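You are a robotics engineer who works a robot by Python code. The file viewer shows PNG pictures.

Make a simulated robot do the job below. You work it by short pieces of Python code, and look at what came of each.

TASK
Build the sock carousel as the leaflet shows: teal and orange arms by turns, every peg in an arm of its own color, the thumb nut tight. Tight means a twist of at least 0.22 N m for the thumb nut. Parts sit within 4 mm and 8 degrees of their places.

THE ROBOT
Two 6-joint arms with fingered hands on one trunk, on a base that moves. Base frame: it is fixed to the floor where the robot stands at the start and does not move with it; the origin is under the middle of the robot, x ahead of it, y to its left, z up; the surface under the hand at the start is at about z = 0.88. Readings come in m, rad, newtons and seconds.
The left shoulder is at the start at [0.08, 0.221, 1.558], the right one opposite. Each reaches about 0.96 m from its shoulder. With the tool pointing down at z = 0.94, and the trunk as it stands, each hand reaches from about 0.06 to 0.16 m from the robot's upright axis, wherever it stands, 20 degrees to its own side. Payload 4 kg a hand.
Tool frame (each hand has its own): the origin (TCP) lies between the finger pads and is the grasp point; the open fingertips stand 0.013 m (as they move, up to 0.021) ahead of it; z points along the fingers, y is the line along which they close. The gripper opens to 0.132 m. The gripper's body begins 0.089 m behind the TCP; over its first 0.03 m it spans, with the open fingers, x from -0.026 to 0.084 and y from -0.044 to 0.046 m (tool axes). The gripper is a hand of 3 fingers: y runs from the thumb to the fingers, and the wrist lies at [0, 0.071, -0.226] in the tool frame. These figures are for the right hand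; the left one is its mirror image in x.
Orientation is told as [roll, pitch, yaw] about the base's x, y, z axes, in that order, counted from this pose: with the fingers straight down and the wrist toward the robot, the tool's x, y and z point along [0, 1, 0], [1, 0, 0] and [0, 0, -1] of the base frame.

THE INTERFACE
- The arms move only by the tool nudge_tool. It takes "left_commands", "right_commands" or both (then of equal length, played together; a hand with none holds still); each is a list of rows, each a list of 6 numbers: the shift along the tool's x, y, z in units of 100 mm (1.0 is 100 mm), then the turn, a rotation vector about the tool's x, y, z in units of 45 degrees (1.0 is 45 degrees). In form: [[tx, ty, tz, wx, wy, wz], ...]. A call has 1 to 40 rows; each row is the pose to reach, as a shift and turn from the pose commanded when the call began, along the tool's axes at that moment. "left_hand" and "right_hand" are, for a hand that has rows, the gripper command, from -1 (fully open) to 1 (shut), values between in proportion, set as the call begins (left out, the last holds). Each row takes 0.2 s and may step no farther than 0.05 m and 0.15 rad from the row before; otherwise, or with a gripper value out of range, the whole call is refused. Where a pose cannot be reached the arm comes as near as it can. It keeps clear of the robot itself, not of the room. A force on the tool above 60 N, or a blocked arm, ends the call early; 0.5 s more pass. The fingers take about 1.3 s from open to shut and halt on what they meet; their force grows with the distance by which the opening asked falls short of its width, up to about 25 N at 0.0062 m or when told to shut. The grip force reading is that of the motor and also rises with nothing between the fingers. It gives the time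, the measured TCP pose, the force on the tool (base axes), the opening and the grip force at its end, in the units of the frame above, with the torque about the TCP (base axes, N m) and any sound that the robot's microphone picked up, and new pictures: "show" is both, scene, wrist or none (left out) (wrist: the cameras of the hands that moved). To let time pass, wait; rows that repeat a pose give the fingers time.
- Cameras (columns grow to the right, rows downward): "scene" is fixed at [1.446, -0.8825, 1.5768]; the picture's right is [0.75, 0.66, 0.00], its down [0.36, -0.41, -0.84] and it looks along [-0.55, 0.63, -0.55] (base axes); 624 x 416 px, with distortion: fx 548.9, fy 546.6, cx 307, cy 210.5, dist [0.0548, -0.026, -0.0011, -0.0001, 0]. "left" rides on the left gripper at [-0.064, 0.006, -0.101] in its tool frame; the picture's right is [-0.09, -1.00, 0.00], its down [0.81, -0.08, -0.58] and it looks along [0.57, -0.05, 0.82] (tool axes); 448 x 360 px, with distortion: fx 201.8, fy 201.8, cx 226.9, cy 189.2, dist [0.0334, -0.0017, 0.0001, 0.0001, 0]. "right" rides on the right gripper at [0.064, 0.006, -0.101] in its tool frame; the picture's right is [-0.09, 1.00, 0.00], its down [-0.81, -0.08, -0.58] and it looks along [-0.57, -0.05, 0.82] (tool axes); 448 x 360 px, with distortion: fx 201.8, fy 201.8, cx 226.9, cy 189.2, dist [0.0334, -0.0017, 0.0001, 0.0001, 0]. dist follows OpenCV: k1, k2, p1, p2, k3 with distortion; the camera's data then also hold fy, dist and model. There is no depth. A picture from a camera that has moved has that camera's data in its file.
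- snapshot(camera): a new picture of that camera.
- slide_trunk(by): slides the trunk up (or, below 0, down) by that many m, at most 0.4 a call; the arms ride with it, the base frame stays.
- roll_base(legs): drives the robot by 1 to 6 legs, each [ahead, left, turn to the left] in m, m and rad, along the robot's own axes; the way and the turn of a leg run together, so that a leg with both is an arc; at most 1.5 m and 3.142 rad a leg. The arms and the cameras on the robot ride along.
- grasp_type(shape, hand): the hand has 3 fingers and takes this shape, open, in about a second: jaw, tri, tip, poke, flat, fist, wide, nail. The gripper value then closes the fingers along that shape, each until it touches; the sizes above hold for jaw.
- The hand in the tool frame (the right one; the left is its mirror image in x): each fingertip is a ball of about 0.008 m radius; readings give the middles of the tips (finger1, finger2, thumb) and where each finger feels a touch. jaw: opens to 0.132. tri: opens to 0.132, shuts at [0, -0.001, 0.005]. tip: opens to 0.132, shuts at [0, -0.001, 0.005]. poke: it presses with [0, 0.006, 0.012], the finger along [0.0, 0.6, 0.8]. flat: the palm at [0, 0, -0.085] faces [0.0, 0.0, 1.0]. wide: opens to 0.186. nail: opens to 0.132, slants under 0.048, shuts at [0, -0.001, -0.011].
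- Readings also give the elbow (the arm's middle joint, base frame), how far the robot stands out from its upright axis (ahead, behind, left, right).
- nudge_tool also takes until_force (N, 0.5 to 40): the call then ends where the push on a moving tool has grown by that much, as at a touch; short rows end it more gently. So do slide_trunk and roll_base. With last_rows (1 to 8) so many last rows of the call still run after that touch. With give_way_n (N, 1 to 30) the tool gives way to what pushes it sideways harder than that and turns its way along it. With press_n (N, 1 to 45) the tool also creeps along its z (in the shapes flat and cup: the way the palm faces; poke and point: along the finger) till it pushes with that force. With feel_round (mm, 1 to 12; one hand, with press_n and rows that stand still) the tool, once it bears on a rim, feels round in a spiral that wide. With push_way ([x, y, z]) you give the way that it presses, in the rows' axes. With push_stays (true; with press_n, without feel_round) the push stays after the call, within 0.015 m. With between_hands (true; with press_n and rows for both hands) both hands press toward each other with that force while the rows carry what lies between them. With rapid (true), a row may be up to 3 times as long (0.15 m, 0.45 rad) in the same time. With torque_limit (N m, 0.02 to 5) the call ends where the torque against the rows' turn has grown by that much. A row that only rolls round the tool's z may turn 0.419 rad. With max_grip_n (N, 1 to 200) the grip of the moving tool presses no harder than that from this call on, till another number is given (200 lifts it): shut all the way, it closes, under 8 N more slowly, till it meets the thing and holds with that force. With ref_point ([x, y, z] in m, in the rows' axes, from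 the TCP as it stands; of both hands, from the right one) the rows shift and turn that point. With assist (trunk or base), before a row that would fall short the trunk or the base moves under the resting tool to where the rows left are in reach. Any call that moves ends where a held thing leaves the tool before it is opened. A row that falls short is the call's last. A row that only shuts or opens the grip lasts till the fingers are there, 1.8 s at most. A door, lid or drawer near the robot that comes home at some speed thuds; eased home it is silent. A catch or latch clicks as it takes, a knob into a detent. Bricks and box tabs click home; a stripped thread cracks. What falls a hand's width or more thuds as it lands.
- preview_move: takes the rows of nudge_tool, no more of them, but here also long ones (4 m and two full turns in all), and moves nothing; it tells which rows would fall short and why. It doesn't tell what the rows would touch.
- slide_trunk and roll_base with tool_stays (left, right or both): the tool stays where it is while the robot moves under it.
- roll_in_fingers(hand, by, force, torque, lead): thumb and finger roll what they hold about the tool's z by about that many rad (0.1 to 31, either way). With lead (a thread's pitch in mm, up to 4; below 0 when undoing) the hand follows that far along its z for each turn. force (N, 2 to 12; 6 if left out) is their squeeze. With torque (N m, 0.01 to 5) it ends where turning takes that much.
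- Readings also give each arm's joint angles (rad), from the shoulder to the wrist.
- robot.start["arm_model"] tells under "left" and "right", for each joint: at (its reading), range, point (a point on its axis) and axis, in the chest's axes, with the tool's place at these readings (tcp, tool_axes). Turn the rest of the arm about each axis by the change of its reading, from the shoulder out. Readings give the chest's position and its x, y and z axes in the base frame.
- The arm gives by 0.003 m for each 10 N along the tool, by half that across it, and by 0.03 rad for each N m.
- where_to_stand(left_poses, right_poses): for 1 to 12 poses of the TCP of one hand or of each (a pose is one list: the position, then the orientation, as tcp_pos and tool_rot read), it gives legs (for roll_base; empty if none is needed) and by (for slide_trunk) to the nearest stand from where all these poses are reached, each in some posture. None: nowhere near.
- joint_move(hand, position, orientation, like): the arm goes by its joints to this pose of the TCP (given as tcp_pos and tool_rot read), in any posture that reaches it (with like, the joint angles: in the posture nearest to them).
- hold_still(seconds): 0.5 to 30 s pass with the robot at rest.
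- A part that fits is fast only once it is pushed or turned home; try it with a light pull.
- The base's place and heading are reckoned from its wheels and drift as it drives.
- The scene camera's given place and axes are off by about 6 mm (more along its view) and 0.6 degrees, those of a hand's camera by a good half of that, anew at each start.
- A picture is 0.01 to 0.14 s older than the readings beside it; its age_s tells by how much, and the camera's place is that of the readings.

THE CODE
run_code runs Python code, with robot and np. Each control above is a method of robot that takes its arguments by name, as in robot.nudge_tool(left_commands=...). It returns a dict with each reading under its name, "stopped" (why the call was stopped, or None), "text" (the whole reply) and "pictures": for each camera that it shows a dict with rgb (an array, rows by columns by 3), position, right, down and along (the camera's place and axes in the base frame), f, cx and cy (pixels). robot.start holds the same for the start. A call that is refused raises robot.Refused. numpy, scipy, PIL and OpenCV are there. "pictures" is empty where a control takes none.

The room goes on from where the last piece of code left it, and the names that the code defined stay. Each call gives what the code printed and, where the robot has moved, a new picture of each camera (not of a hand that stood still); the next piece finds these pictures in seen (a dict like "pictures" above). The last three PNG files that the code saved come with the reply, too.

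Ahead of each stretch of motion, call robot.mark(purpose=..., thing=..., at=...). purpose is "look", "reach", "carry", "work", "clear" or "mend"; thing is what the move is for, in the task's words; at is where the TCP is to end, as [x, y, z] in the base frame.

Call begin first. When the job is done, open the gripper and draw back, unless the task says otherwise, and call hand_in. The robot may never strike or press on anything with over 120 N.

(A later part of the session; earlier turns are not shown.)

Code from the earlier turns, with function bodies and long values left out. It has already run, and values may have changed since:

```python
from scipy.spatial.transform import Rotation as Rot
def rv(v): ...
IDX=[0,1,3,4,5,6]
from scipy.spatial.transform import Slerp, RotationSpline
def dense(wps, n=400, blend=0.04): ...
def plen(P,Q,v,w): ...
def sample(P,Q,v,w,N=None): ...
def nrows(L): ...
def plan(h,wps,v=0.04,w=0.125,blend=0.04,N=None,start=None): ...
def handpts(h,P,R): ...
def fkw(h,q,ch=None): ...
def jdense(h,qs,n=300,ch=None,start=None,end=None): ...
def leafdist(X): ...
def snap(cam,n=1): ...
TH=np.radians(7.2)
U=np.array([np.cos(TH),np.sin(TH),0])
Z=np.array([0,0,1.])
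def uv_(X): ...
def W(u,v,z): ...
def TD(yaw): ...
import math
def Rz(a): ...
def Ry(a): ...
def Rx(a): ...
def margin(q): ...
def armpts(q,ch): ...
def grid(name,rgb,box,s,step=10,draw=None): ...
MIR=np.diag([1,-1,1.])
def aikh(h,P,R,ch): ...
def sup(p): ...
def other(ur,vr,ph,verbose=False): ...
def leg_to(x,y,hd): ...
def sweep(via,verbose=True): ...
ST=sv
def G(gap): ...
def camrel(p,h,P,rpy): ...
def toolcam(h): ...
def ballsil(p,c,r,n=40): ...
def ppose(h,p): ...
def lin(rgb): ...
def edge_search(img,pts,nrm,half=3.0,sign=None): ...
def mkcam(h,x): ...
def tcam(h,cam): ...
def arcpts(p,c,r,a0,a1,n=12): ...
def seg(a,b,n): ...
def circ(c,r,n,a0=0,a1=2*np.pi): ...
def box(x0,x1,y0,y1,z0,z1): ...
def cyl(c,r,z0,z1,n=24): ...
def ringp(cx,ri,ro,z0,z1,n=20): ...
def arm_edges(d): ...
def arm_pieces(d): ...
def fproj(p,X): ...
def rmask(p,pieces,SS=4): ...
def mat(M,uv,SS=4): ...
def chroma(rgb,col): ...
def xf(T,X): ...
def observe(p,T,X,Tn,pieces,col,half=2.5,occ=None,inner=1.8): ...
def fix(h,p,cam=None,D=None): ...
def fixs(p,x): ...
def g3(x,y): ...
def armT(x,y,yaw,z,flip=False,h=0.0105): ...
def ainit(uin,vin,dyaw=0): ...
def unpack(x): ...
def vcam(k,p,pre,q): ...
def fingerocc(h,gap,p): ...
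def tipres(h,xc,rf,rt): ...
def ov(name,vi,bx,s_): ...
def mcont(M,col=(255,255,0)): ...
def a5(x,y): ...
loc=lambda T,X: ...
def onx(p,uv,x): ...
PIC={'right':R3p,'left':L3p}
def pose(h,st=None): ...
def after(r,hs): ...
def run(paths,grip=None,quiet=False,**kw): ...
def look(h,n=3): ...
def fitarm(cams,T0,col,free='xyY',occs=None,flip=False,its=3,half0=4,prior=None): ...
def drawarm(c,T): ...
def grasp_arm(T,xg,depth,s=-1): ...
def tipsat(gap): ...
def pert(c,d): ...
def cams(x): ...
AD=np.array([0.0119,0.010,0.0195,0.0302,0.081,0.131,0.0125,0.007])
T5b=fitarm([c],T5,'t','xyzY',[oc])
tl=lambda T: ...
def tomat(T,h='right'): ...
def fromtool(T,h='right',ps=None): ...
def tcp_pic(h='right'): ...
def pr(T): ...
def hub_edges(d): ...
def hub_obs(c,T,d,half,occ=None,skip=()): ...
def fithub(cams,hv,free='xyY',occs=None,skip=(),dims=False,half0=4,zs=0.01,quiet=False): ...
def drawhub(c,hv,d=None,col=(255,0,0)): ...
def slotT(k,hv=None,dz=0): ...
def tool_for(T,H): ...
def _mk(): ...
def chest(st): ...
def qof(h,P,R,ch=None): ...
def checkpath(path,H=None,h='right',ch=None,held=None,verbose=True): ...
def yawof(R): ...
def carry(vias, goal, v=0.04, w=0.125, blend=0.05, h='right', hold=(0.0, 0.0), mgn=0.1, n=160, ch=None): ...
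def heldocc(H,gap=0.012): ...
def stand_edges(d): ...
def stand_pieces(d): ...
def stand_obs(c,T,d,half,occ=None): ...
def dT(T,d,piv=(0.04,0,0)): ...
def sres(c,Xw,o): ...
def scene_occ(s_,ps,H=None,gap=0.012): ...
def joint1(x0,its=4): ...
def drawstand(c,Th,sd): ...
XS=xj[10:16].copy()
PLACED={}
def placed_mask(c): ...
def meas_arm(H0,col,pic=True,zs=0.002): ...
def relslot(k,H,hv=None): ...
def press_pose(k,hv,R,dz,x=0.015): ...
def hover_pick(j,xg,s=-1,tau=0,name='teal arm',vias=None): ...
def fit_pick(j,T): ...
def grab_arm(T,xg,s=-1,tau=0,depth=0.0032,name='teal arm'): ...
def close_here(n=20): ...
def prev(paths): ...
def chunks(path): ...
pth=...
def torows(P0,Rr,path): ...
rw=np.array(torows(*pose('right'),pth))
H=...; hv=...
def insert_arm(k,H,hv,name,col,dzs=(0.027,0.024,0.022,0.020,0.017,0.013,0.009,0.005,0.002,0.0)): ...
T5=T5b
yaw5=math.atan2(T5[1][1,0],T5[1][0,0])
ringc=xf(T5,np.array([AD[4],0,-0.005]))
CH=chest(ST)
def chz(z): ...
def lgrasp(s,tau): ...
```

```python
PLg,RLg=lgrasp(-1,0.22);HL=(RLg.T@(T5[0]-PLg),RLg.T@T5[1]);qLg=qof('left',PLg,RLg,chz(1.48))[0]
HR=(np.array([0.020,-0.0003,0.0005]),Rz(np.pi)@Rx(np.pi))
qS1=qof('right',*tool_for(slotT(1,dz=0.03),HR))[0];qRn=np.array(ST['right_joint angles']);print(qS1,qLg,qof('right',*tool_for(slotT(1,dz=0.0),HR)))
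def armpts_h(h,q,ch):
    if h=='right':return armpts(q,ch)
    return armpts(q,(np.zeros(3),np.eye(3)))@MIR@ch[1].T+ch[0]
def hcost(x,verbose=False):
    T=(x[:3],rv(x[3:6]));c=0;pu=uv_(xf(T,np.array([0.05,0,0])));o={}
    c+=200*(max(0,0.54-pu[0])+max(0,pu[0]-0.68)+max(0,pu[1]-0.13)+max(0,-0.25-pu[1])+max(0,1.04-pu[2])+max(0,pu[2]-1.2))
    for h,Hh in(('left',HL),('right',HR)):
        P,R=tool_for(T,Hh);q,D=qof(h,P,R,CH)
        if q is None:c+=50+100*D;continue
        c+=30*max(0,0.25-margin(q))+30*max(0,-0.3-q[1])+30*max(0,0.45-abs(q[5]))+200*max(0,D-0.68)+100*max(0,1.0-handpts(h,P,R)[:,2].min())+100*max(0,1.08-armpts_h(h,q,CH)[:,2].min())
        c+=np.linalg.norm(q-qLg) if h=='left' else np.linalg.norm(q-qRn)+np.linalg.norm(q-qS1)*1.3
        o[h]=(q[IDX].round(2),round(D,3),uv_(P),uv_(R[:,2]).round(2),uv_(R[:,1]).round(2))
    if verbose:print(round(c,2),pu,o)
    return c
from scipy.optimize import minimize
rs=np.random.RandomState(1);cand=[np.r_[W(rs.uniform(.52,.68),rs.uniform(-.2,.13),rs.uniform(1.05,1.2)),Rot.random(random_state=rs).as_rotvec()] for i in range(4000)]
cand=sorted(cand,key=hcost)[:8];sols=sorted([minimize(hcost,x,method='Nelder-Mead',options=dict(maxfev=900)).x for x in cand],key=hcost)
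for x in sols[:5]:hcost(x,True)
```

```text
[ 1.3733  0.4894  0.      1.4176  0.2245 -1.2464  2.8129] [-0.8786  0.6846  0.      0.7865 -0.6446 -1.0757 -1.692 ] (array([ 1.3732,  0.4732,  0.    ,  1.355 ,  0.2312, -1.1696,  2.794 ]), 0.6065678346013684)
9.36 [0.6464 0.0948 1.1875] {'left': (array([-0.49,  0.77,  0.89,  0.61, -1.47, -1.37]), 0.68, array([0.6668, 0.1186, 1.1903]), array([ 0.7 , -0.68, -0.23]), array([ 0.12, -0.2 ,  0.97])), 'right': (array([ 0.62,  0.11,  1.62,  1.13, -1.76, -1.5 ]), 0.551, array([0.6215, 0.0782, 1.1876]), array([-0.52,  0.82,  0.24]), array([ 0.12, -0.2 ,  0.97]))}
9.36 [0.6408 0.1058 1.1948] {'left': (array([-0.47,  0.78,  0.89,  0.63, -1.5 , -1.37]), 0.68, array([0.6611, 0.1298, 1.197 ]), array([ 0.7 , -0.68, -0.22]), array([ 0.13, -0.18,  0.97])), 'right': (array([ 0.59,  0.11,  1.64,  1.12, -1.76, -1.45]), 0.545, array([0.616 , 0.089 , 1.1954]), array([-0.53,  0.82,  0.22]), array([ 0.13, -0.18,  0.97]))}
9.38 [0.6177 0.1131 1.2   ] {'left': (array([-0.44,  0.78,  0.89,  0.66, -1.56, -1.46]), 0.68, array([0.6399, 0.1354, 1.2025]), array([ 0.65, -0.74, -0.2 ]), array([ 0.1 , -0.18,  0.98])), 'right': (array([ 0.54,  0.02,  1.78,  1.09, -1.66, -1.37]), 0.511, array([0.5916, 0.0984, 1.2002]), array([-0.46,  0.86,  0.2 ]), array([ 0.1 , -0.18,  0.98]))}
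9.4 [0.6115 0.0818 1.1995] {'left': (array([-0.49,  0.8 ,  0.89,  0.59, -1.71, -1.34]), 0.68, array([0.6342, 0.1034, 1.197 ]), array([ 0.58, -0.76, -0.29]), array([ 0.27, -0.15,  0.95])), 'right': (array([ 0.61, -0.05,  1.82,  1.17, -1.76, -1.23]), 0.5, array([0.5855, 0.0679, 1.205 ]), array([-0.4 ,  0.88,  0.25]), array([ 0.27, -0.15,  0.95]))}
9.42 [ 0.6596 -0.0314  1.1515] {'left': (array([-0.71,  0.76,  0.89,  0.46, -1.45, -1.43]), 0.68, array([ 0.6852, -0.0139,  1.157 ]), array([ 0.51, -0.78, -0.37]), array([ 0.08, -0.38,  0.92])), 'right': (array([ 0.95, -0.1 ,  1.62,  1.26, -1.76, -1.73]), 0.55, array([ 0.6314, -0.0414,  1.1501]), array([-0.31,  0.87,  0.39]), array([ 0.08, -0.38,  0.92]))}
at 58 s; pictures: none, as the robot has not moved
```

```python
xh=sols[1];TH_O=(xh[:3]-Z*0.02,rv(xh[3:6]))
PRh,RRh=tool_for(TH_O,HR);PLh,RLh=tool_for(TH_O,HL)
qRpre=qof('right',PRh-RRh[:,2]*0.05,RRh)[0];qLh=qof('left',PLh,RLh)[0];print(qRpre,qLh)
P,R=pose('right');qup=qof('right',P+Z*0.09,R)[0]
def fkc(h,q,ch=None):return fkw(h,q,ch or CH)
for f in(0.3,0.4,0.5):
    qw=qup+(qRpre-qup)*f+np.array([0,0.1,0,0,0,0,0]);pw=fkc('right',qw,chz(1.48));print(f,uv_(pw[0]),uv_(pw[1][:,2]).round(2),leafdist(armpts(qw,chz(1.48))).round(3),armpts(qw,chz(1.48))[:,2].min().round(2))
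qw=qup+(qRpre-qup)*0.4+np.array([0,0.1,0,0,0,0,0])
def jpath(h,qs,end=None,first=None):
    st=first or pose(h);P,Q,Qj=jdense(h,qs,start=st,end=end,ch=chest(ST));return P,Q
P1,Q1=dense([(P,R),(P+Z*0.05,R)],n=30);P2,Q2=jpath('right',[qof('right',P+Z*0.05,R)[0],qup+(qw-qup)*0.15,qw],first=(P+Z*0.05,R))
PRw,QRw=np.r_[P1,P2[1:]],Rot.concatenate([Q1,Q2[1:]])
hovL=(PLg-RLg[:,2]*0.035+Z*0.08,RLg);qLhov=qof('left',*hovL)[0];qL0=np.array(ST['left_joint angles'])
PLw,QLw=jpath('left',[qL0,(qL0+qLhov)/2+[0,0.1,0,0.08,0,0,0],qLhov],end=hovL)
N=max(nrows(plen(PRw,QRw,0.04,0.125)[-1]),nrows(plen(PLw,QLw,0.04,0.125)[-1]))
pR=sample(PRw,QRw,0.04,0.125,N);pL=sample(PLw,QLw,0.04,0.125,N)
checkpath(pR);checkpath(pL,h='left')
for a,b in zip(pR,pL):print(uv_(a[0]),uv_(b[0]),handpts('left',*b)[:,2].min().round(3))
print(prev({'right':pR,'left':pL}))
```

```text
[ 0.702   0.1306  0.      1.5252  1.1063 -1.8149 -1.584 ] [-0.4707  0.7853  0.      0.8253  0.6302 -1.4505 -1.402 ]
0.3 [ 0.955  -0.2867  1.0765] [-0.01  0.54 -0.84] 0.103 1.18
0.4 [ 0.9308 -0.2102  1.0686] [-0.09  0.68 -0.73] 0.116 1.17
0.5 [ 0.898  -0.141   1.0672] [-0.18  0.78 -0.6 ] 0.129 1.16
rows 25 margin 0.35 D 0.614 leaf(hand) 0.142 leaf(arm) 0.131 elbowz 1.25 dq 0.04 q end [ 1.1   0.5   1.49  0.19 -1.65 -2.14]
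rows 25 margin 0.06 D 0.668 leaf(hand) 0.416 leaf(arm) 9.000 elbowz 9.00 dq 0.08 q end [-0.87  0.63  0.98 -0.6  -1.19 -1.79]
[ 0.9242 -0.5264  1.0769] [0.2482 0.364  1.0704] 1.005
[ 0.9242 -0.5264  1.0901] [0.2719 0.3695 1.0789] 1.011
[ 0.9242 -0.5264  1.1065] [0.3018 0.374  1.0899] 1.02
[ 0.9248 -0.5244  1.1219] [0.3317 0.376  1.1008] 1.028
[ 0.9287 -0.5116  1.1315] [0.3614 0.3755 1.1114] 1.037
[ 0.9321 -0.4983  1.1406] [0.3906 0.3724 1.1214] 1.046
[ 0.9352 -0.4843  1.1486] [0.4191 0.3669 1.1304] 1.054
[ 0.938  -0.4694  1.155 ] [0.4466 0.359  1.1382] 1.061
[ 0.9405 -0.4538  1.1596] [0.4728 0.3488 1.1444] 1.068
[ 0.9427 -0.4378  1.1626] [0.4976 0.3366 1.1487] 1.074
[ 0.9445 -0.4215  1.1644] [0.5205 0.3226 1.1509] 1.078
[ 0.946  -0.4052  1.1652] [0.5415 0.3068 1.1506] 1.08
[ 0.9471 -0.3887  1.1652] [0.5602 0.2897 1.1478] 1.08
[ 0.9477 -0.3723  1.1645] [0.5767 0.2716 1.1427] 1.079
[ 0.9479 -0.3559  1.1633] [0.5908 0.2527 1.1357] 1.076
[ 0.9477 -0.3395  1.1617] [0.6028 0.2333 1.1272] 1.071
[ 0.9471 -0.3232  1.1599] [0.6125 0.2137 1.1173] 1.066
[ 0.9461 -0.3069  1.1579] [0.6202 0.1942 1.1065] 1.06
[ 0.9446 -0.2906  1.1557] [0.6261 0.1748 1.095 ] 1.053
[ 0.9427 -0.2744  1.1536] [0.6301 0.1557 1.0832] 1.046
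[ 0.9404 -0.2583  1.1515] [0.6326 0.1371 1.0713] 1.039
[ 0.9377 -0.2422  1.1495] [0.6338 0.1191 1.0595] 1.032
[ 0.9345 -0.2261  1.1477] [0.6339 0.1017 1.048 ] 1.025
[ 0.9321 -0.2155  1.1465] [0.6334 0.0905 1.0406] 1.02
[ 0.9308 -0.2102  1.146 ] [0.633 0.085 1.037] 1.018
True
at 58 s; pictures: scene
```

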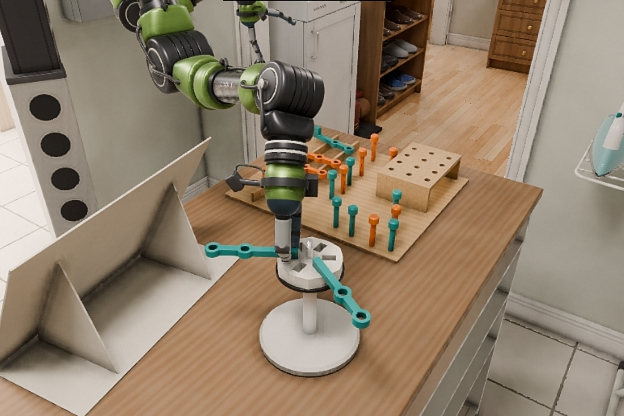

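```python
pR2=[pose('right')]*2+pR;pL2=sample(PLw,QLw,0.04,0.125,len(pR2))
robot.mark(purpose='mend',thing='flipped teal arm',at=list(PLg))
r=run({'right':pR2,'left':pL2},grip={'right':G(0.026),'left':G(0.04)});PLACED[3]='t'
r=after(robot.slide_trunk(by=-0.08),['left','right']);print(r['stopped'],r['chest position'],pose('left')[0],pose('right')[0])
c=look('left');ocl=fingerocc('left',0.04,PIC['left']);T5=fitarm([c],T5,'t','xyzY',[ocl],prior=[.01,.01,.0015,1,1,.1],half0=7)
grid('a.png',c['rgb'],(60,0,400,300),3,20,drawarm(c,T5)+[(ballsil(toolcam('left'),t,0.008),(255,0,255)) for t in ST['left_fingertips']])
sp=fixs(snap('scene',3),XS);_=fitarm([sp],slotT(3),'t','zPY')
```

```text
t 65.1 stopped: None
  right [ 0.9499 -0.092   1.1457] err mm [ 0.  -0.1 -0.3] rot [ 0.002  0.006 -0.003] F [0.4, -0.7, 0.3] M [0.01, 0.0, 0.05] gap 0.0253 gf 0.1 q [ 1.1   0.49  1.51  0.2  -1.66 -2.14] zc 1.5587
  left [0.6173 0.1651 1.0366] err mm [-0.   1.4 -0.4] rot [-0.001  0.002 -0.001] F [0.2, -0.1, 0.0] M [-0.01, 0.03, 0.02] gap 0.0404 gf 0.1 q [-0.87  0.62  1.01 -0.6  -1.2  -1.8 ] zc 1.5587
  {"left joints allow a turn about the tool's z of": [0.873, -0.873], "right joints allow a turn about the tool's z of": [0.698, -0.873]}
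None [0.1693, -0.2391, 1.4781] [0.6176 0.1654 0.9561] [ 0.9505 -0.0926  1.0668]
fitarm {'x': 2.0, 'y': -0.3, 'z': 1.7, 'Y': 1.5} n [102] res 0.18
fitarm {'z': 0.6, 'P': 34.6, 'Y': 0.8} n [77] res 0.30
at 67 s; pictures: scene, right, left, a.png
```

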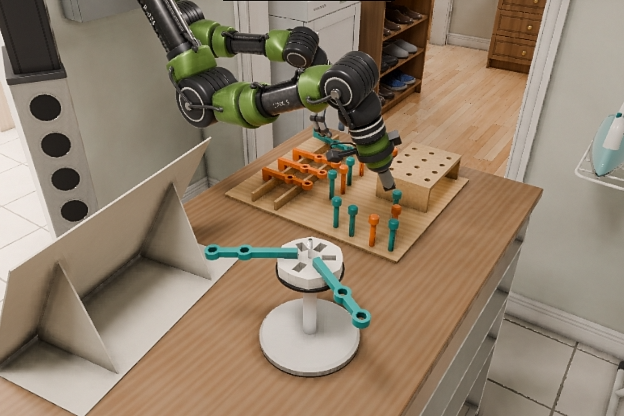

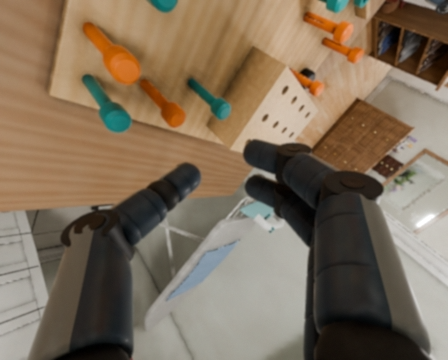

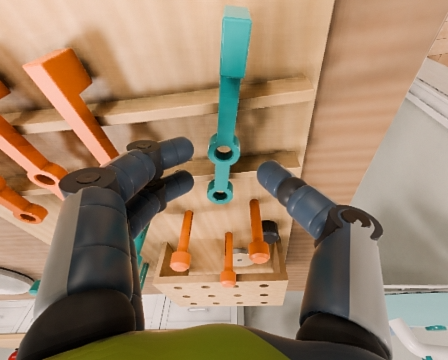

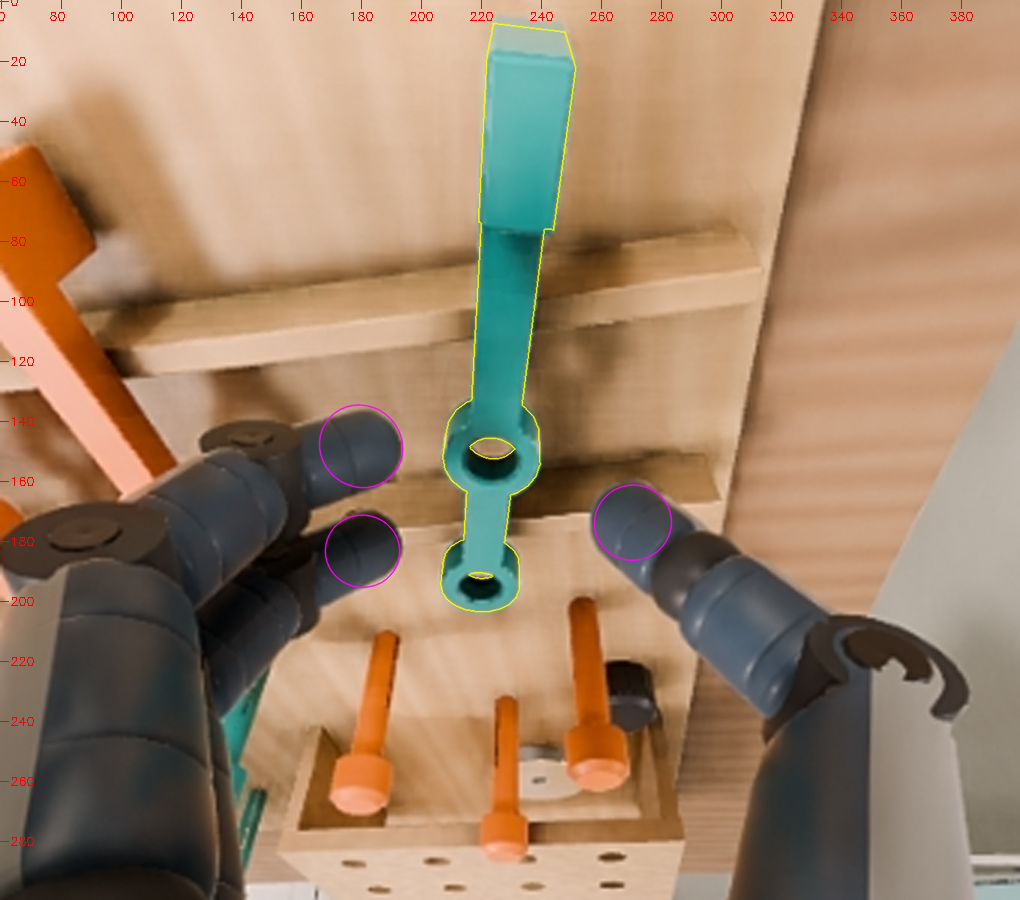

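```python
L4p=PIC['left'];R5p=snap('right',3)
yaw5=math.atan2(T5[1][1,0],T5[1][0,0]);ringc=xf(T5,np.array([AD[4],0,-0.005]))
PLg,RLg=lgrasp(-1,0.22)
r=run({'left':plan('left',[(PLg,RLg)],v=0.009)},until_force=4)
L5p=snap('left',3);H0=tomat(T5,'left');print(H0[0])
r=run({'left':[pose('left')]*2},grip={'left':1},max_grip_n=20)
c=look('left');ocl=fingerocc('left',0.022,PIC['left'])
HL=fitarm([tcp_pic('left')],H0,'t','xyzRPY',[ocl],prior=[.003,.003,.002,.05,.05,.05]);print(HL[0],Rot.from_matrix(H0[1].T@HL[1]).as_rotvec())
grid('a.png',c['rgb'],(60,0,400,300),3,20,drawarm(tcp_pic('left'),HL));grid('b.png',L5p['rgb'],(130,200,330,330),7,10)
```

```text
t 68.7 stopped: None
  left [0.6259 0.1629 0.9201] err mm [-1.  -0.1 -1.1] rot [ 0.     0.004 -0.003] F [0.6, 0.5, -0.1] M [0.0, 0.02, 0.02] gap 0.0404 gf 0.1 q [-0.88  0.67  0.82 -0.64 -1.09 -1.71] zc 1.4781
  {"left joints allow a turn about the tool's z of": [0.873, -0.524]}
[-0.0789 -0.0005 -0.0089]
t 70.5 stopped: None
  left [0.6257 0.1632 0.9202] err mm [-0.2  0.3  0.1] rot [ 0.    -0.     0.001] F [-0.4, 0.2, 0.2] M [0.0, -0.01, -0.01] gap 0.0183 gf 19.7 q [-0.88  0.67  0.82 -0.64 -1.09 -1.71] zc 1.4781
  {'left_mean force': [0.03, 0.04, 0.2], 'left_touch': [[-0.0096, 0.0106, 0.0049], [0.0077, 0.0115, 0.0036], [0.0016, -0.0102, 0.0031]], 'right_mean force': [-0.03, 0.28, 0.05], "left joints allow a turn about the tool's z of": [0.873, -0.524]}
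fitarm {'x': -0.9, 'y': -2.4, 'z': -1.3, 'R': 64.6, 'P': 12.6, 'Y': 130.9} n [79] res 0.22
[-0.0793 -0.0081 -0.0099] [0.0646 0.0126 0.1309]
at 71 s; pictures: scene, left, a.png, b.png
```

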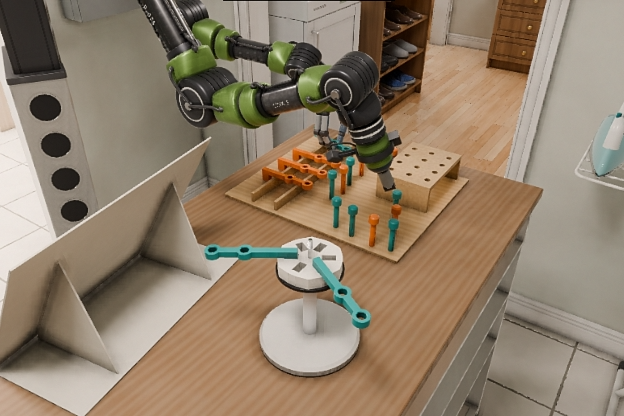

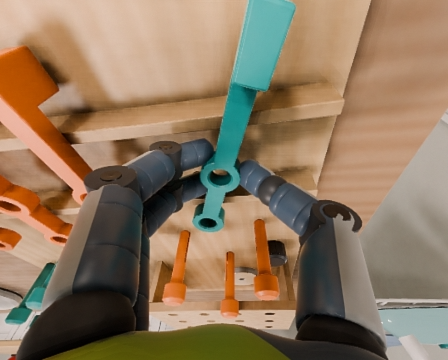

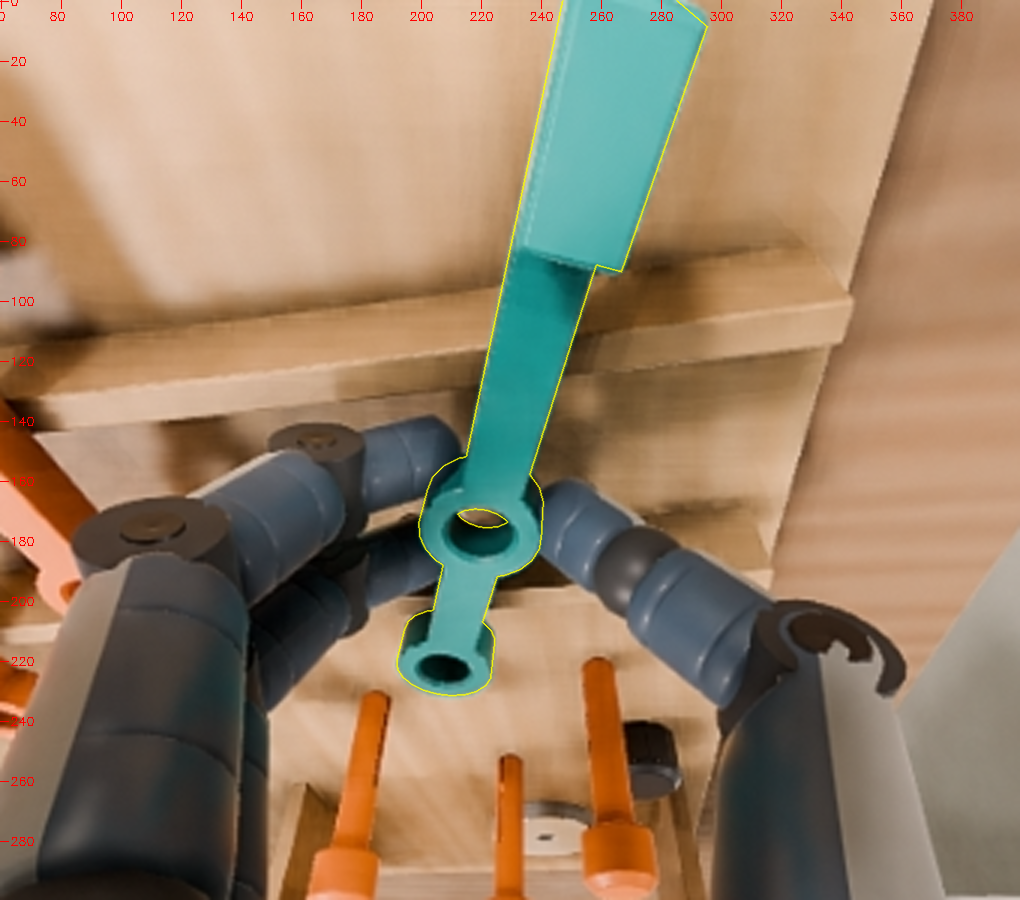

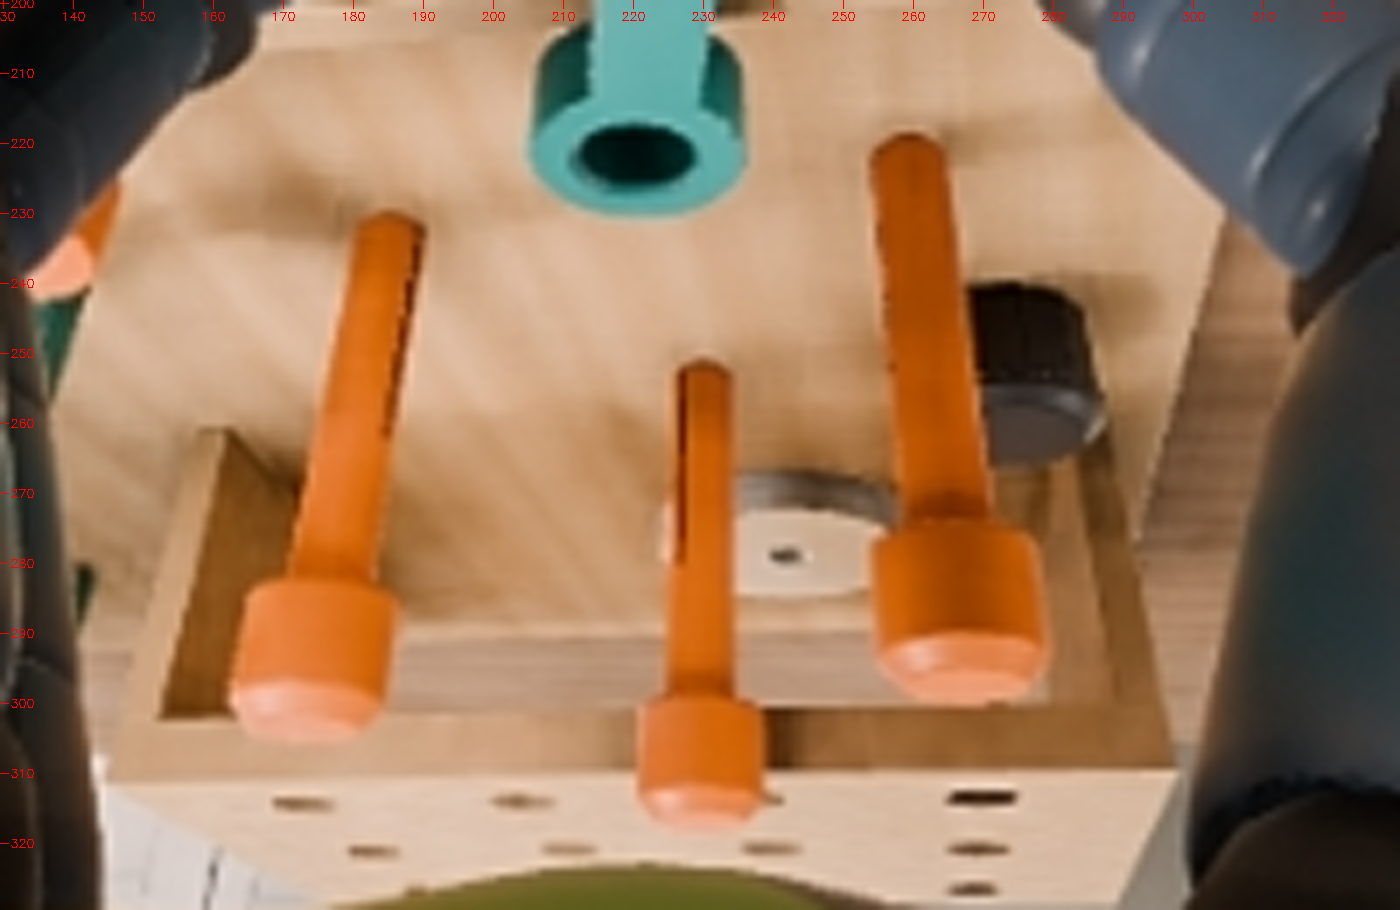

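```python
r=after(robot.slide_trunk(by=0.08),['left','right']);print(r['stopped'],r['chest position'],r['left_finger_gap'],r.get('left_touch'))
c=look('left');HL=fitarm([tcp_pic('left')],HL,'t','xyzRPY',[ocl],prior=[.003,.003,.002,.05,.05,.05]);print(HL[0])
CH=chest(ST)
PRh,RRh=tool_for(TH_O,HR);PLh,RLh=tool_for(TH_O,HL)
preR=(PRh-RRh[:,2]*0.04,RRh);qRpre=qof('right',*preR)[0];qLh=qof('left',PLh,RLh)[0];print(qRpre,qLh)
qL0=np.array(ST['left_joint angles']);qR0=np.array(ST['right_joint angles'])
qLm=qof('left',*(lambda a,b:((a[0]+b[0])/2+Z*0.02,Slerp([0,1],Rot.from_matrix([a[1],b[1]]))(0.42).as_matrix()))(pose('left'),(PLh,RLh)))[0];print(qLm)
PLw,QLw=jpath('left',[qL0,qLm,qLh],end=(PLh,RLh));qRm=qof('right',PRh-RRh[:,2]*0.13,RRh@Rx(0.1))[0];PRw,QRw=jpath('right',[qR0,qRm,qRpre],end=preR)
NL=nrows(plen(PLw,QLw,0.04,0.125)[-1]);N=max(NL+4,nrows(plen(PRw,QRw,0.04,0.125)[-1]))
pL=sample(PLw,QLw,0.04,0.125,N-4);pL+=[pL[-1]]*4;pR=sample(PRw,QRw,0.04,0.125,N)
checkpath(pR);checkpath(pL,h='left')
for a,b in zip(pR,pL):
    A=xf(b,xf(HL,np.array([[0,0,0],[0.07,0,0],[0.144,0,-0.01],[0,0,-0.03]])));hr=handpts('right',*a);hl=handpts('left',*b)
    print(uv_(a[0]),uv_(b[0]),'arm zmin %.3f'%A[:,2].min(),'tip',uv_(A[2]),'R-arm %.3f'%np.linalg.norm(A-a[0],axis=1).min(),'hands %.3f'%np.linalg.norm(hr[:,None]-hl[None],axis=2).min())
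print(prev({'right':pR,'left':pL}))
```

```text
None [0.1711, -0.2384, 1.5576] 0.0182 [[-0.009, 0.0113, 0.0049], [0.0075, 0.0116, 0.004], [0.0022, -0.0103, 0.003]]
fitarm {'x': 1.2, 'y': -0.4, 'z': 2.2, 'R': 0.5, 'P': 22.6, 'Y': 5.1} n [80] res 0.19
[-0.0786 -0.0088 -0.0066]
[ 0.6798  0.1249  0.      1.5412  1.1088 -1.7998 -1.5644] [-0.4604  0.8802  0.      0.6169  0.6923 -1.4823 -1.3997]
[-0.6644  0.8102  0.      0.8609 -0.0392 -1.406  -1.6945]
rows 19 margin 0.03 D 0.593 leaf(hand) 0.178 leaf(arm) 0.149 elbowz 1.18 dq 0.07 q end [ 0.68  0.12  1.54  1.11 -1.8  -1.56]
rows 19 margin 0.52 D 0.706 leaf(hand) 0.422 leaf(arm) 9.000 elbowz 9.00 dq 0.11 q end [-0.46  0.88  0.62  0.69 -1.48 -1.4 ]
[ 0.9235 -0.2042  1.1412] [0.6424 0.0874 1.0062] arm zmin 0.995 tip [0.7031 0.0641 1.0114] R-arm 0.371 hands 0.287
[ 0.9101 -0.1927  1.136 ] [0.6444 0.093  1.0212] arm zmin 1.008 tip [0.7063 0.0738 1.0284] R-arm 0.352 hands 0.272
[ 0.8931 -0.1789  1.1307] [0.6469 0.0986 1.0412] arm zmin 1.025 tip [0.7097 0.0844 1.0506] R-arm 0.331 hands 0.251
[ 0.8758 -0.1657  1.1266] [0.6491 0.1026 1.0618] arm zmin 1.044 tip [0.7125 0.0931 1.0732] R-arm 0.311 hands 0.224
[ 0.8583 -0.1531  1.1236] [0.651  0.105  1.0816] arm zmin 1.063 tip [0.7146 0.1001 1.0947] R-arm 0.293 hands 0.202
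[ 0.8407 -0.141   1.1218] [0.6525 0.1062 1.0995] arm zmin 1.080 tip [0.716  0.1057 1.1139] R-arm 0.277 hands 0.185
[ 0.823  -0.1292  1.1211] [0.6537 0.1065 1.1143] arm zmin 1.095 tip [0.7169 0.1107 1.1295] R-arm 0.262 hands 0.173
[ 0.8052 -0.1176  1.1214] [0.6548 0.1066 1.1262] arm zmin 1.107 tip [0.7174 0.1155 1.1415] R-arm 0.250 hands 0.165
[ 0.7873 -0.106   1.1227] [0.6558 0.107  1.1361] arm zmin 1.119 tip [0.7177 0.121  1.1509] R-arm 0.239 hands 0.157
[ 0.7693 -0.0941  1.125 ] [0.6569 0.1084 1.1447] arm zmin 1.129 tip [0.7178 0.1273 1.1582] R-arm 0.227 hands 0.151
[ 0.7508 -0.0813  1.1282] [0.658  0.111  1.1524] arm zmin 1.140 tip [0.7175 0.1348 1.1639] R-arm 0.208 hands 0.144
[ 0.7317 -0.0667  1.1323] [0.6591 0.1151 1.1596] arm zmin 1.151 tip [0.7169 0.1436 1.1685] R-arm 0.189 hands 0.136
[ 0.7123 -0.0493  1.1373] [0.66   0.1209 1.1667] arm zmin 1.163 tip [0.7159 0.1537 1.1724] R-arm 0.171 hands 0.127
[ 0.6948 -0.0299  1.1426] [0.6605 0.1257 1.1715] arm zmin 1.171 tip [0.715  0.1612 1.1747] R-arm 0.147 hands 0.115
[ 0.6793 -0.0089  1.1479] [0.6607 0.1284 1.1739] arm zmin 1.175 tip [0.7144 0.1652 1.1758] R-arm 0.122 hands 0.097
[0.6653 0.013  1.1534] [0.6607 0.1284 1.1739] arm zmin 1.175 tip [0.7144 0.1652 1.1758] R-arm 0.096 hands 0.070
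[0.6515 0.035  1.1595] [0.6607 0.1284 1.1739] arm zmin 1.175 tip [0.7144 0.1652 1.1758] R-arm 0.070 hands 0.042
[0.642  0.0493 1.164 ] [0.6607 0.1284 1.1739] arm zmin 1.175 tip [0.7144 0.1652 1.1758] R-arm 0.053 hands 0.023
[0.6371 0.0563 1.1664] [0.6607 0.1284 1.1739] arm zmin 1.175 tip [0.7144 0.1652 1.1758] R-arm 0.045 hands 0.014
True
at 72 s; pictures: scene, right, left
```

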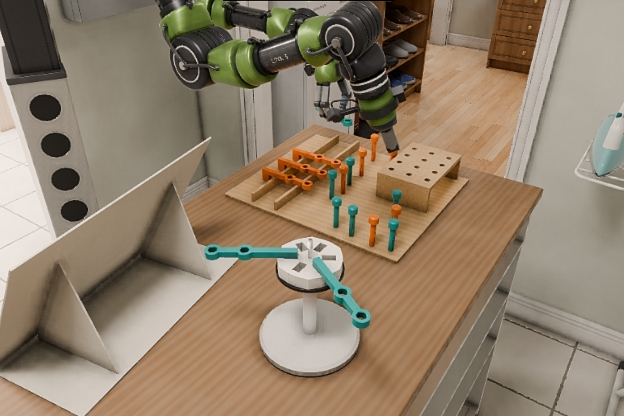

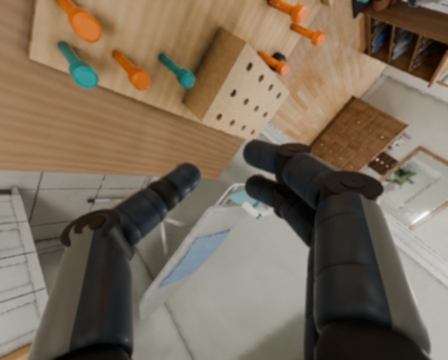

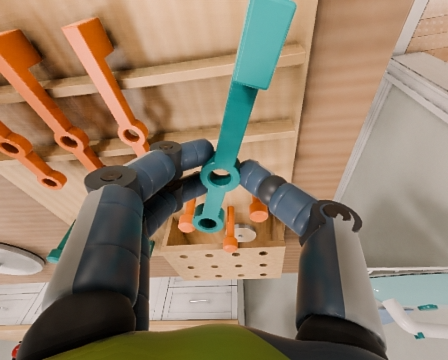

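```python
R6p=snap('right',3);L6p=PIC['left']
robot.mark(purpose='mend',thing='flipped teal arm',at=list(PRh))
r=run({'right':pR,'left':pL})
c=look('left');HL=fitarm([tcp_pic('left')],HL,'t','xyzRPY',[ocl],prior=[.003,.003,.002,.05,.05,.05])
Tw=fromtool(HL,'left');cr=look('right');ocr=fingerocc('right',0.026,PIC['right'])
Tr=fitarm([cr],Tw,'t','xyzRPY',[ocr],prior=[.004,.004,.003,.02,.01,.01],half0=8)
grid('a.png',cr['rgb'],(60,0,400,360),3,20,drawarm(cr,Tr));grid('b.png',c['rgb'],(60,0,400,300),3,20,drawarm(tcp_pic('left'),HL)+[(ballsil(c,xf(pose('right'),np.array(t)),0.008),(255,0,255)) for t in ST['right_fingertips']])
```

```text
t 76.3 stopped: None
  right [0.6271 0.1365 1.1691] err mm [2.1 0.8 2.7] rot [ 0.003 -0.007  0.004] F [0.2, 0.4, 0.0] M [-0.02, 0.02, -0.02] gap 0.0253 gf 0.2 q [ 0.68  0.12  1.55  1.11 -1.8  -1.57] zc 1.5581
  left [0.6397 0.2092 1.1764] err mm [ 0.3 -1.   2.5] rot [-0.    -0.009 -0.002] F [0.1, 0.7, -0.5] M [0.0, 0.01, 0.01] gap 0.0179 gf 19.7 q [-0.46  0.85  0.68  0.7  -1.5  -1.39] zc 1.5581
  {'left_touch': [[-0.0091, 0.0097, 0.005], [0.0084, 0.0115, 0.004], [0.0017, -0.0098, 0.0019]], "left joints allow a turn about the tool's z of": [1.571, -0.175], "right joints allow a turn about the tool's z of": [0.349, -1.396]}
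fitarm {'x': 2.4, 'y': -2.4, 'z': 4.9, 'R': -22.6, 'P': 55.1, 'Y': 37.6} n [62] res 0.27
fitarm {'x': -3.1, 'y': 1.5, 'z': -4.3, 'R': 0.1, 'P': -20.4, 'Y': -12.2} n [105] res 0.54
at 76 s; pictures: scene, right, left, a.png, b.png
```

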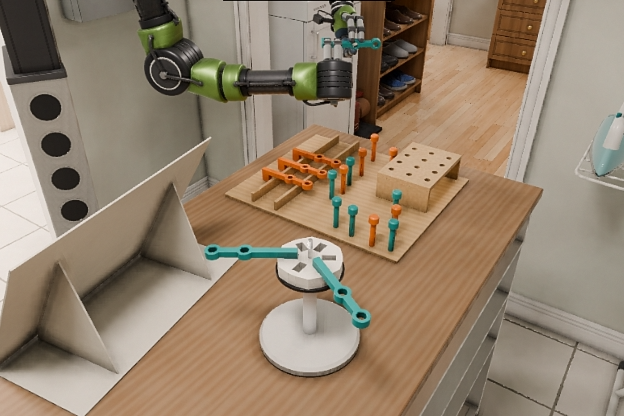

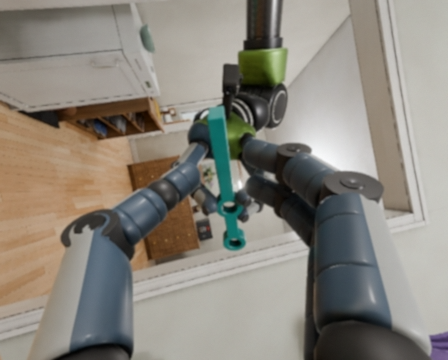

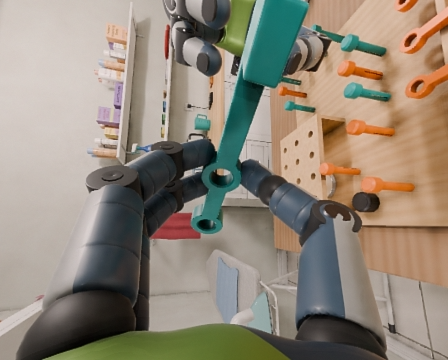

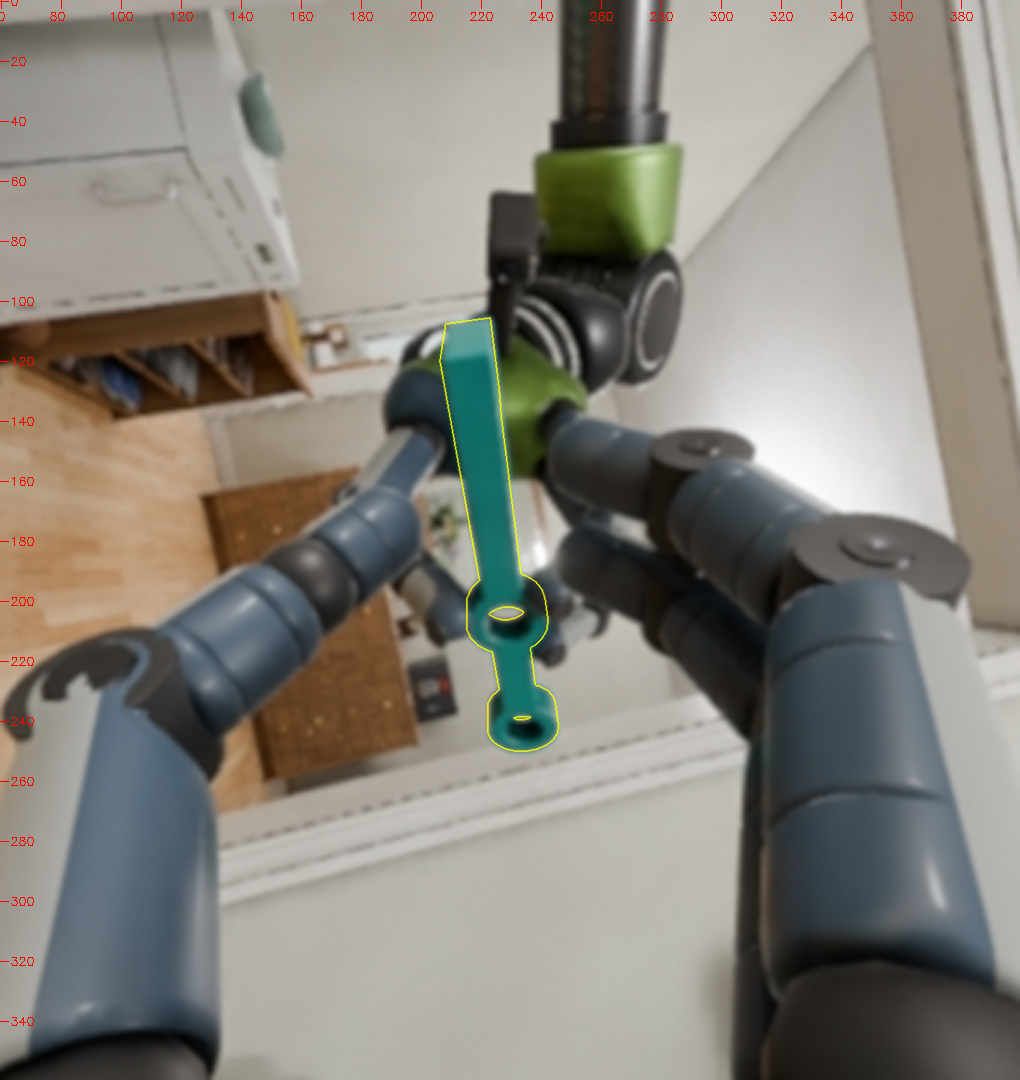

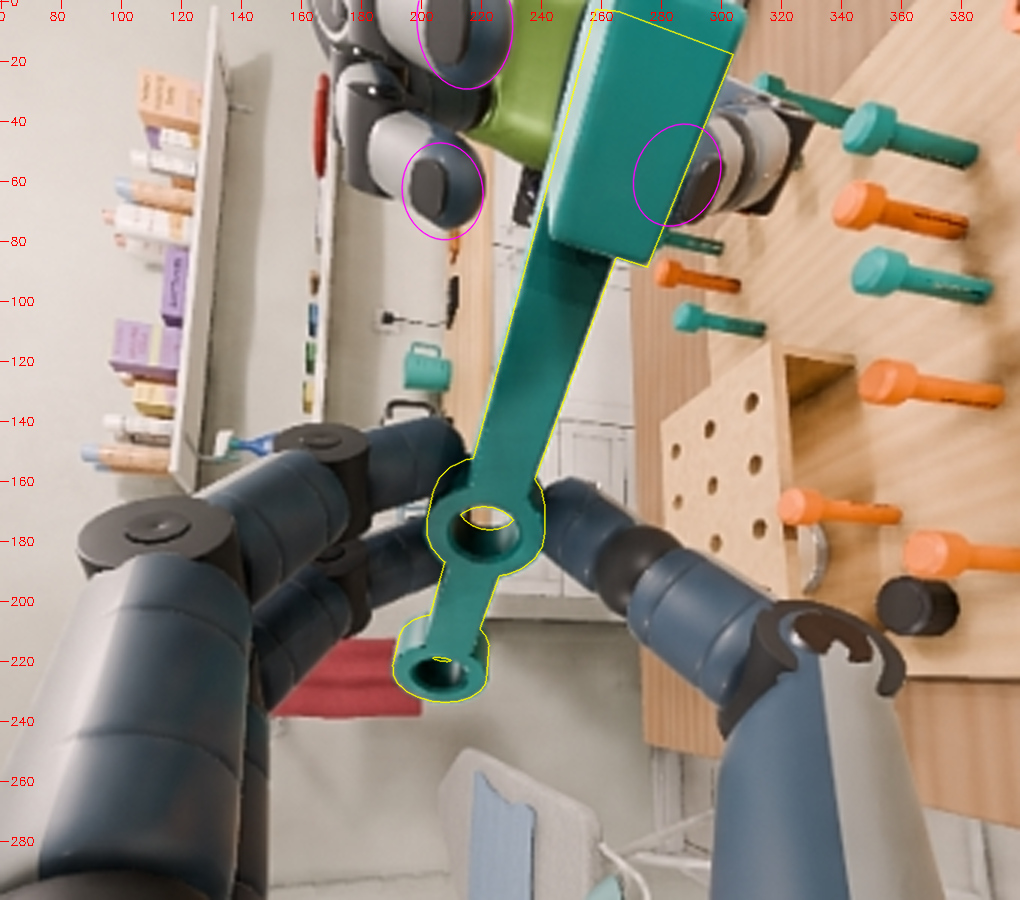

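```python
L7p=PIC['left']
Tr1=fitarm([cr],Tr,'t','xyzRPY',[ocr],prior=[.01,.01,.01,.1,.1,.1],half0=3,its=4)
Tr2=fitarm([cr,c],Tr1,'t','xyzRPY',[ocr,ocl],prior=[.01,.01,.01,.1,.1,.1],half0=4,its=4)
for T_ in(Tr,Tr1,Tr2):
    Ht=tomat(T_);print((Ht[0]*1000).round(1),np.degrees(Rot.from_matrix(HR[1].T@Ht[1]).as_rotvec()).round(1))
grid('a.png',cr['rgb'],(160,90,290,270),6,20,drawarm(cr,Tr1));grid('b.png',c['rgb'],(160,0,340,260),4,20,drawarm(c,Tr1))
```

```text
fitarm {'x': -0.0, 'y': 0.1, 'z': -0.2, 'R': -4.7, 'P': -2.3, 'Y': -1.0} n [101] res 0.52
fitarm {'x': -0.3, 'y': -0.4, 'z': -0.5, 'R': 4.1, 'P': -5.8, 'Y': 4.1} n [107, 60] res 0.42
[23.2 -2.9 38.2] [-1.5  1.6  1.5]
[23.2 -2.8 38.5] [-1.8  1.5  1.5]
[23.5 -3.4 39.2] [-1.5  1.2  1.7]
at 76 s; pictures: a.png, b.png
```

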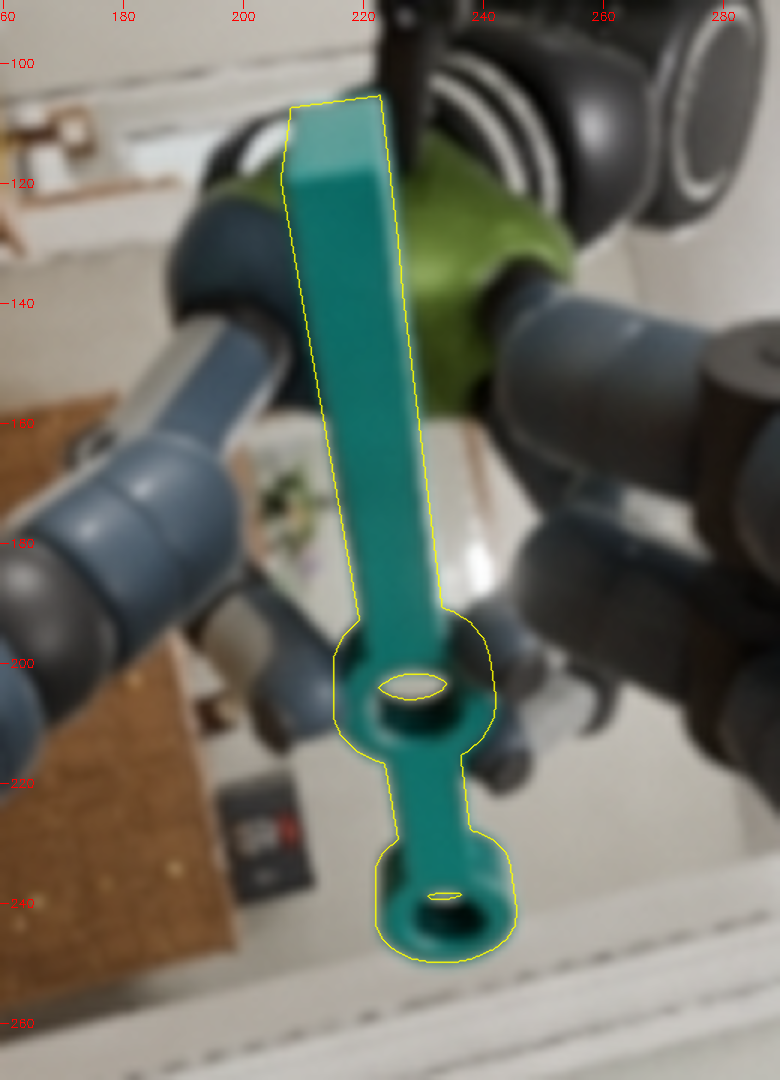

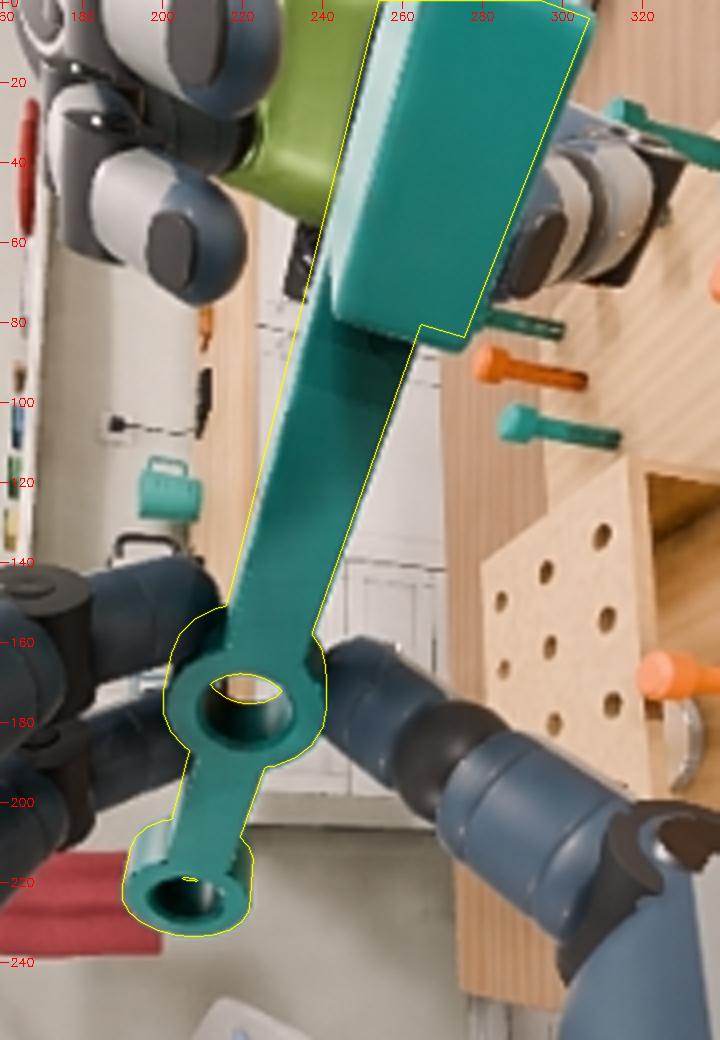

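```python
HR=(np.array([0.020,-0.0005,0.0005]),Rz(np.pi)@Rx(np.pi))
goal=tool_for(Tr2,HR)
r=run({'right':plan('right',[goal],v=0.009)},until_force=4)
cr=look('right');Tr=fitarm([cr],Tr2,'t','xyzRPY',[ocr],prior=[.003,.003,.002,.03,.02,.02]);Ht=tomat(Tr);print((Ht[0]*1000).round(1),np.degrees(Rot.from_matrix(HR[1].T@Ht[1]).as_rotvec()).round(1))
if abs(Ht[0][1])<0.002 and abs(Ht[0][2]-0.0005)<0.0017:
    r=close_here();print(r['left_ft_force'],r['left_finger_gap'])
cr=look('right');grid('a.png',cr['rgb'],(130,90,320,270),5,20,drawarm(cr,Tr))
```

```text
t 78.5 stopped: None
  right [0.5982 0.1629 1.1749] err mm [-1.1 -0.8 -0.7] rot [ 0.001  0.004 -0.004] F [0.3, 0.5, -0.6] M [0.05, -0.02, 0.02] gap 0.0253 gf 0.1 q [ 0.59  0.1   1.62  1.09 -1.74 -1.52] zc 1.5581
  {'left_touch': [[-0.009, 0.0097, 0.0053], [0.008, 0.0123, 0.004], [0.0011, -0.0098, 0.0031]], "right joints allow a turn about the tool's z of": [0.349, -1.396]}
fitarm {'x': 1.3, 'y': 0.0, 'z': -2.3, 'R': -6.8, 'P': -10.7, 'Y': 2.0} n [95] res 0.30
[17.3  0.1  3.2] [-0.6 -0.4  0.2]
at 78 s; pictures: scene, right, a.png
```

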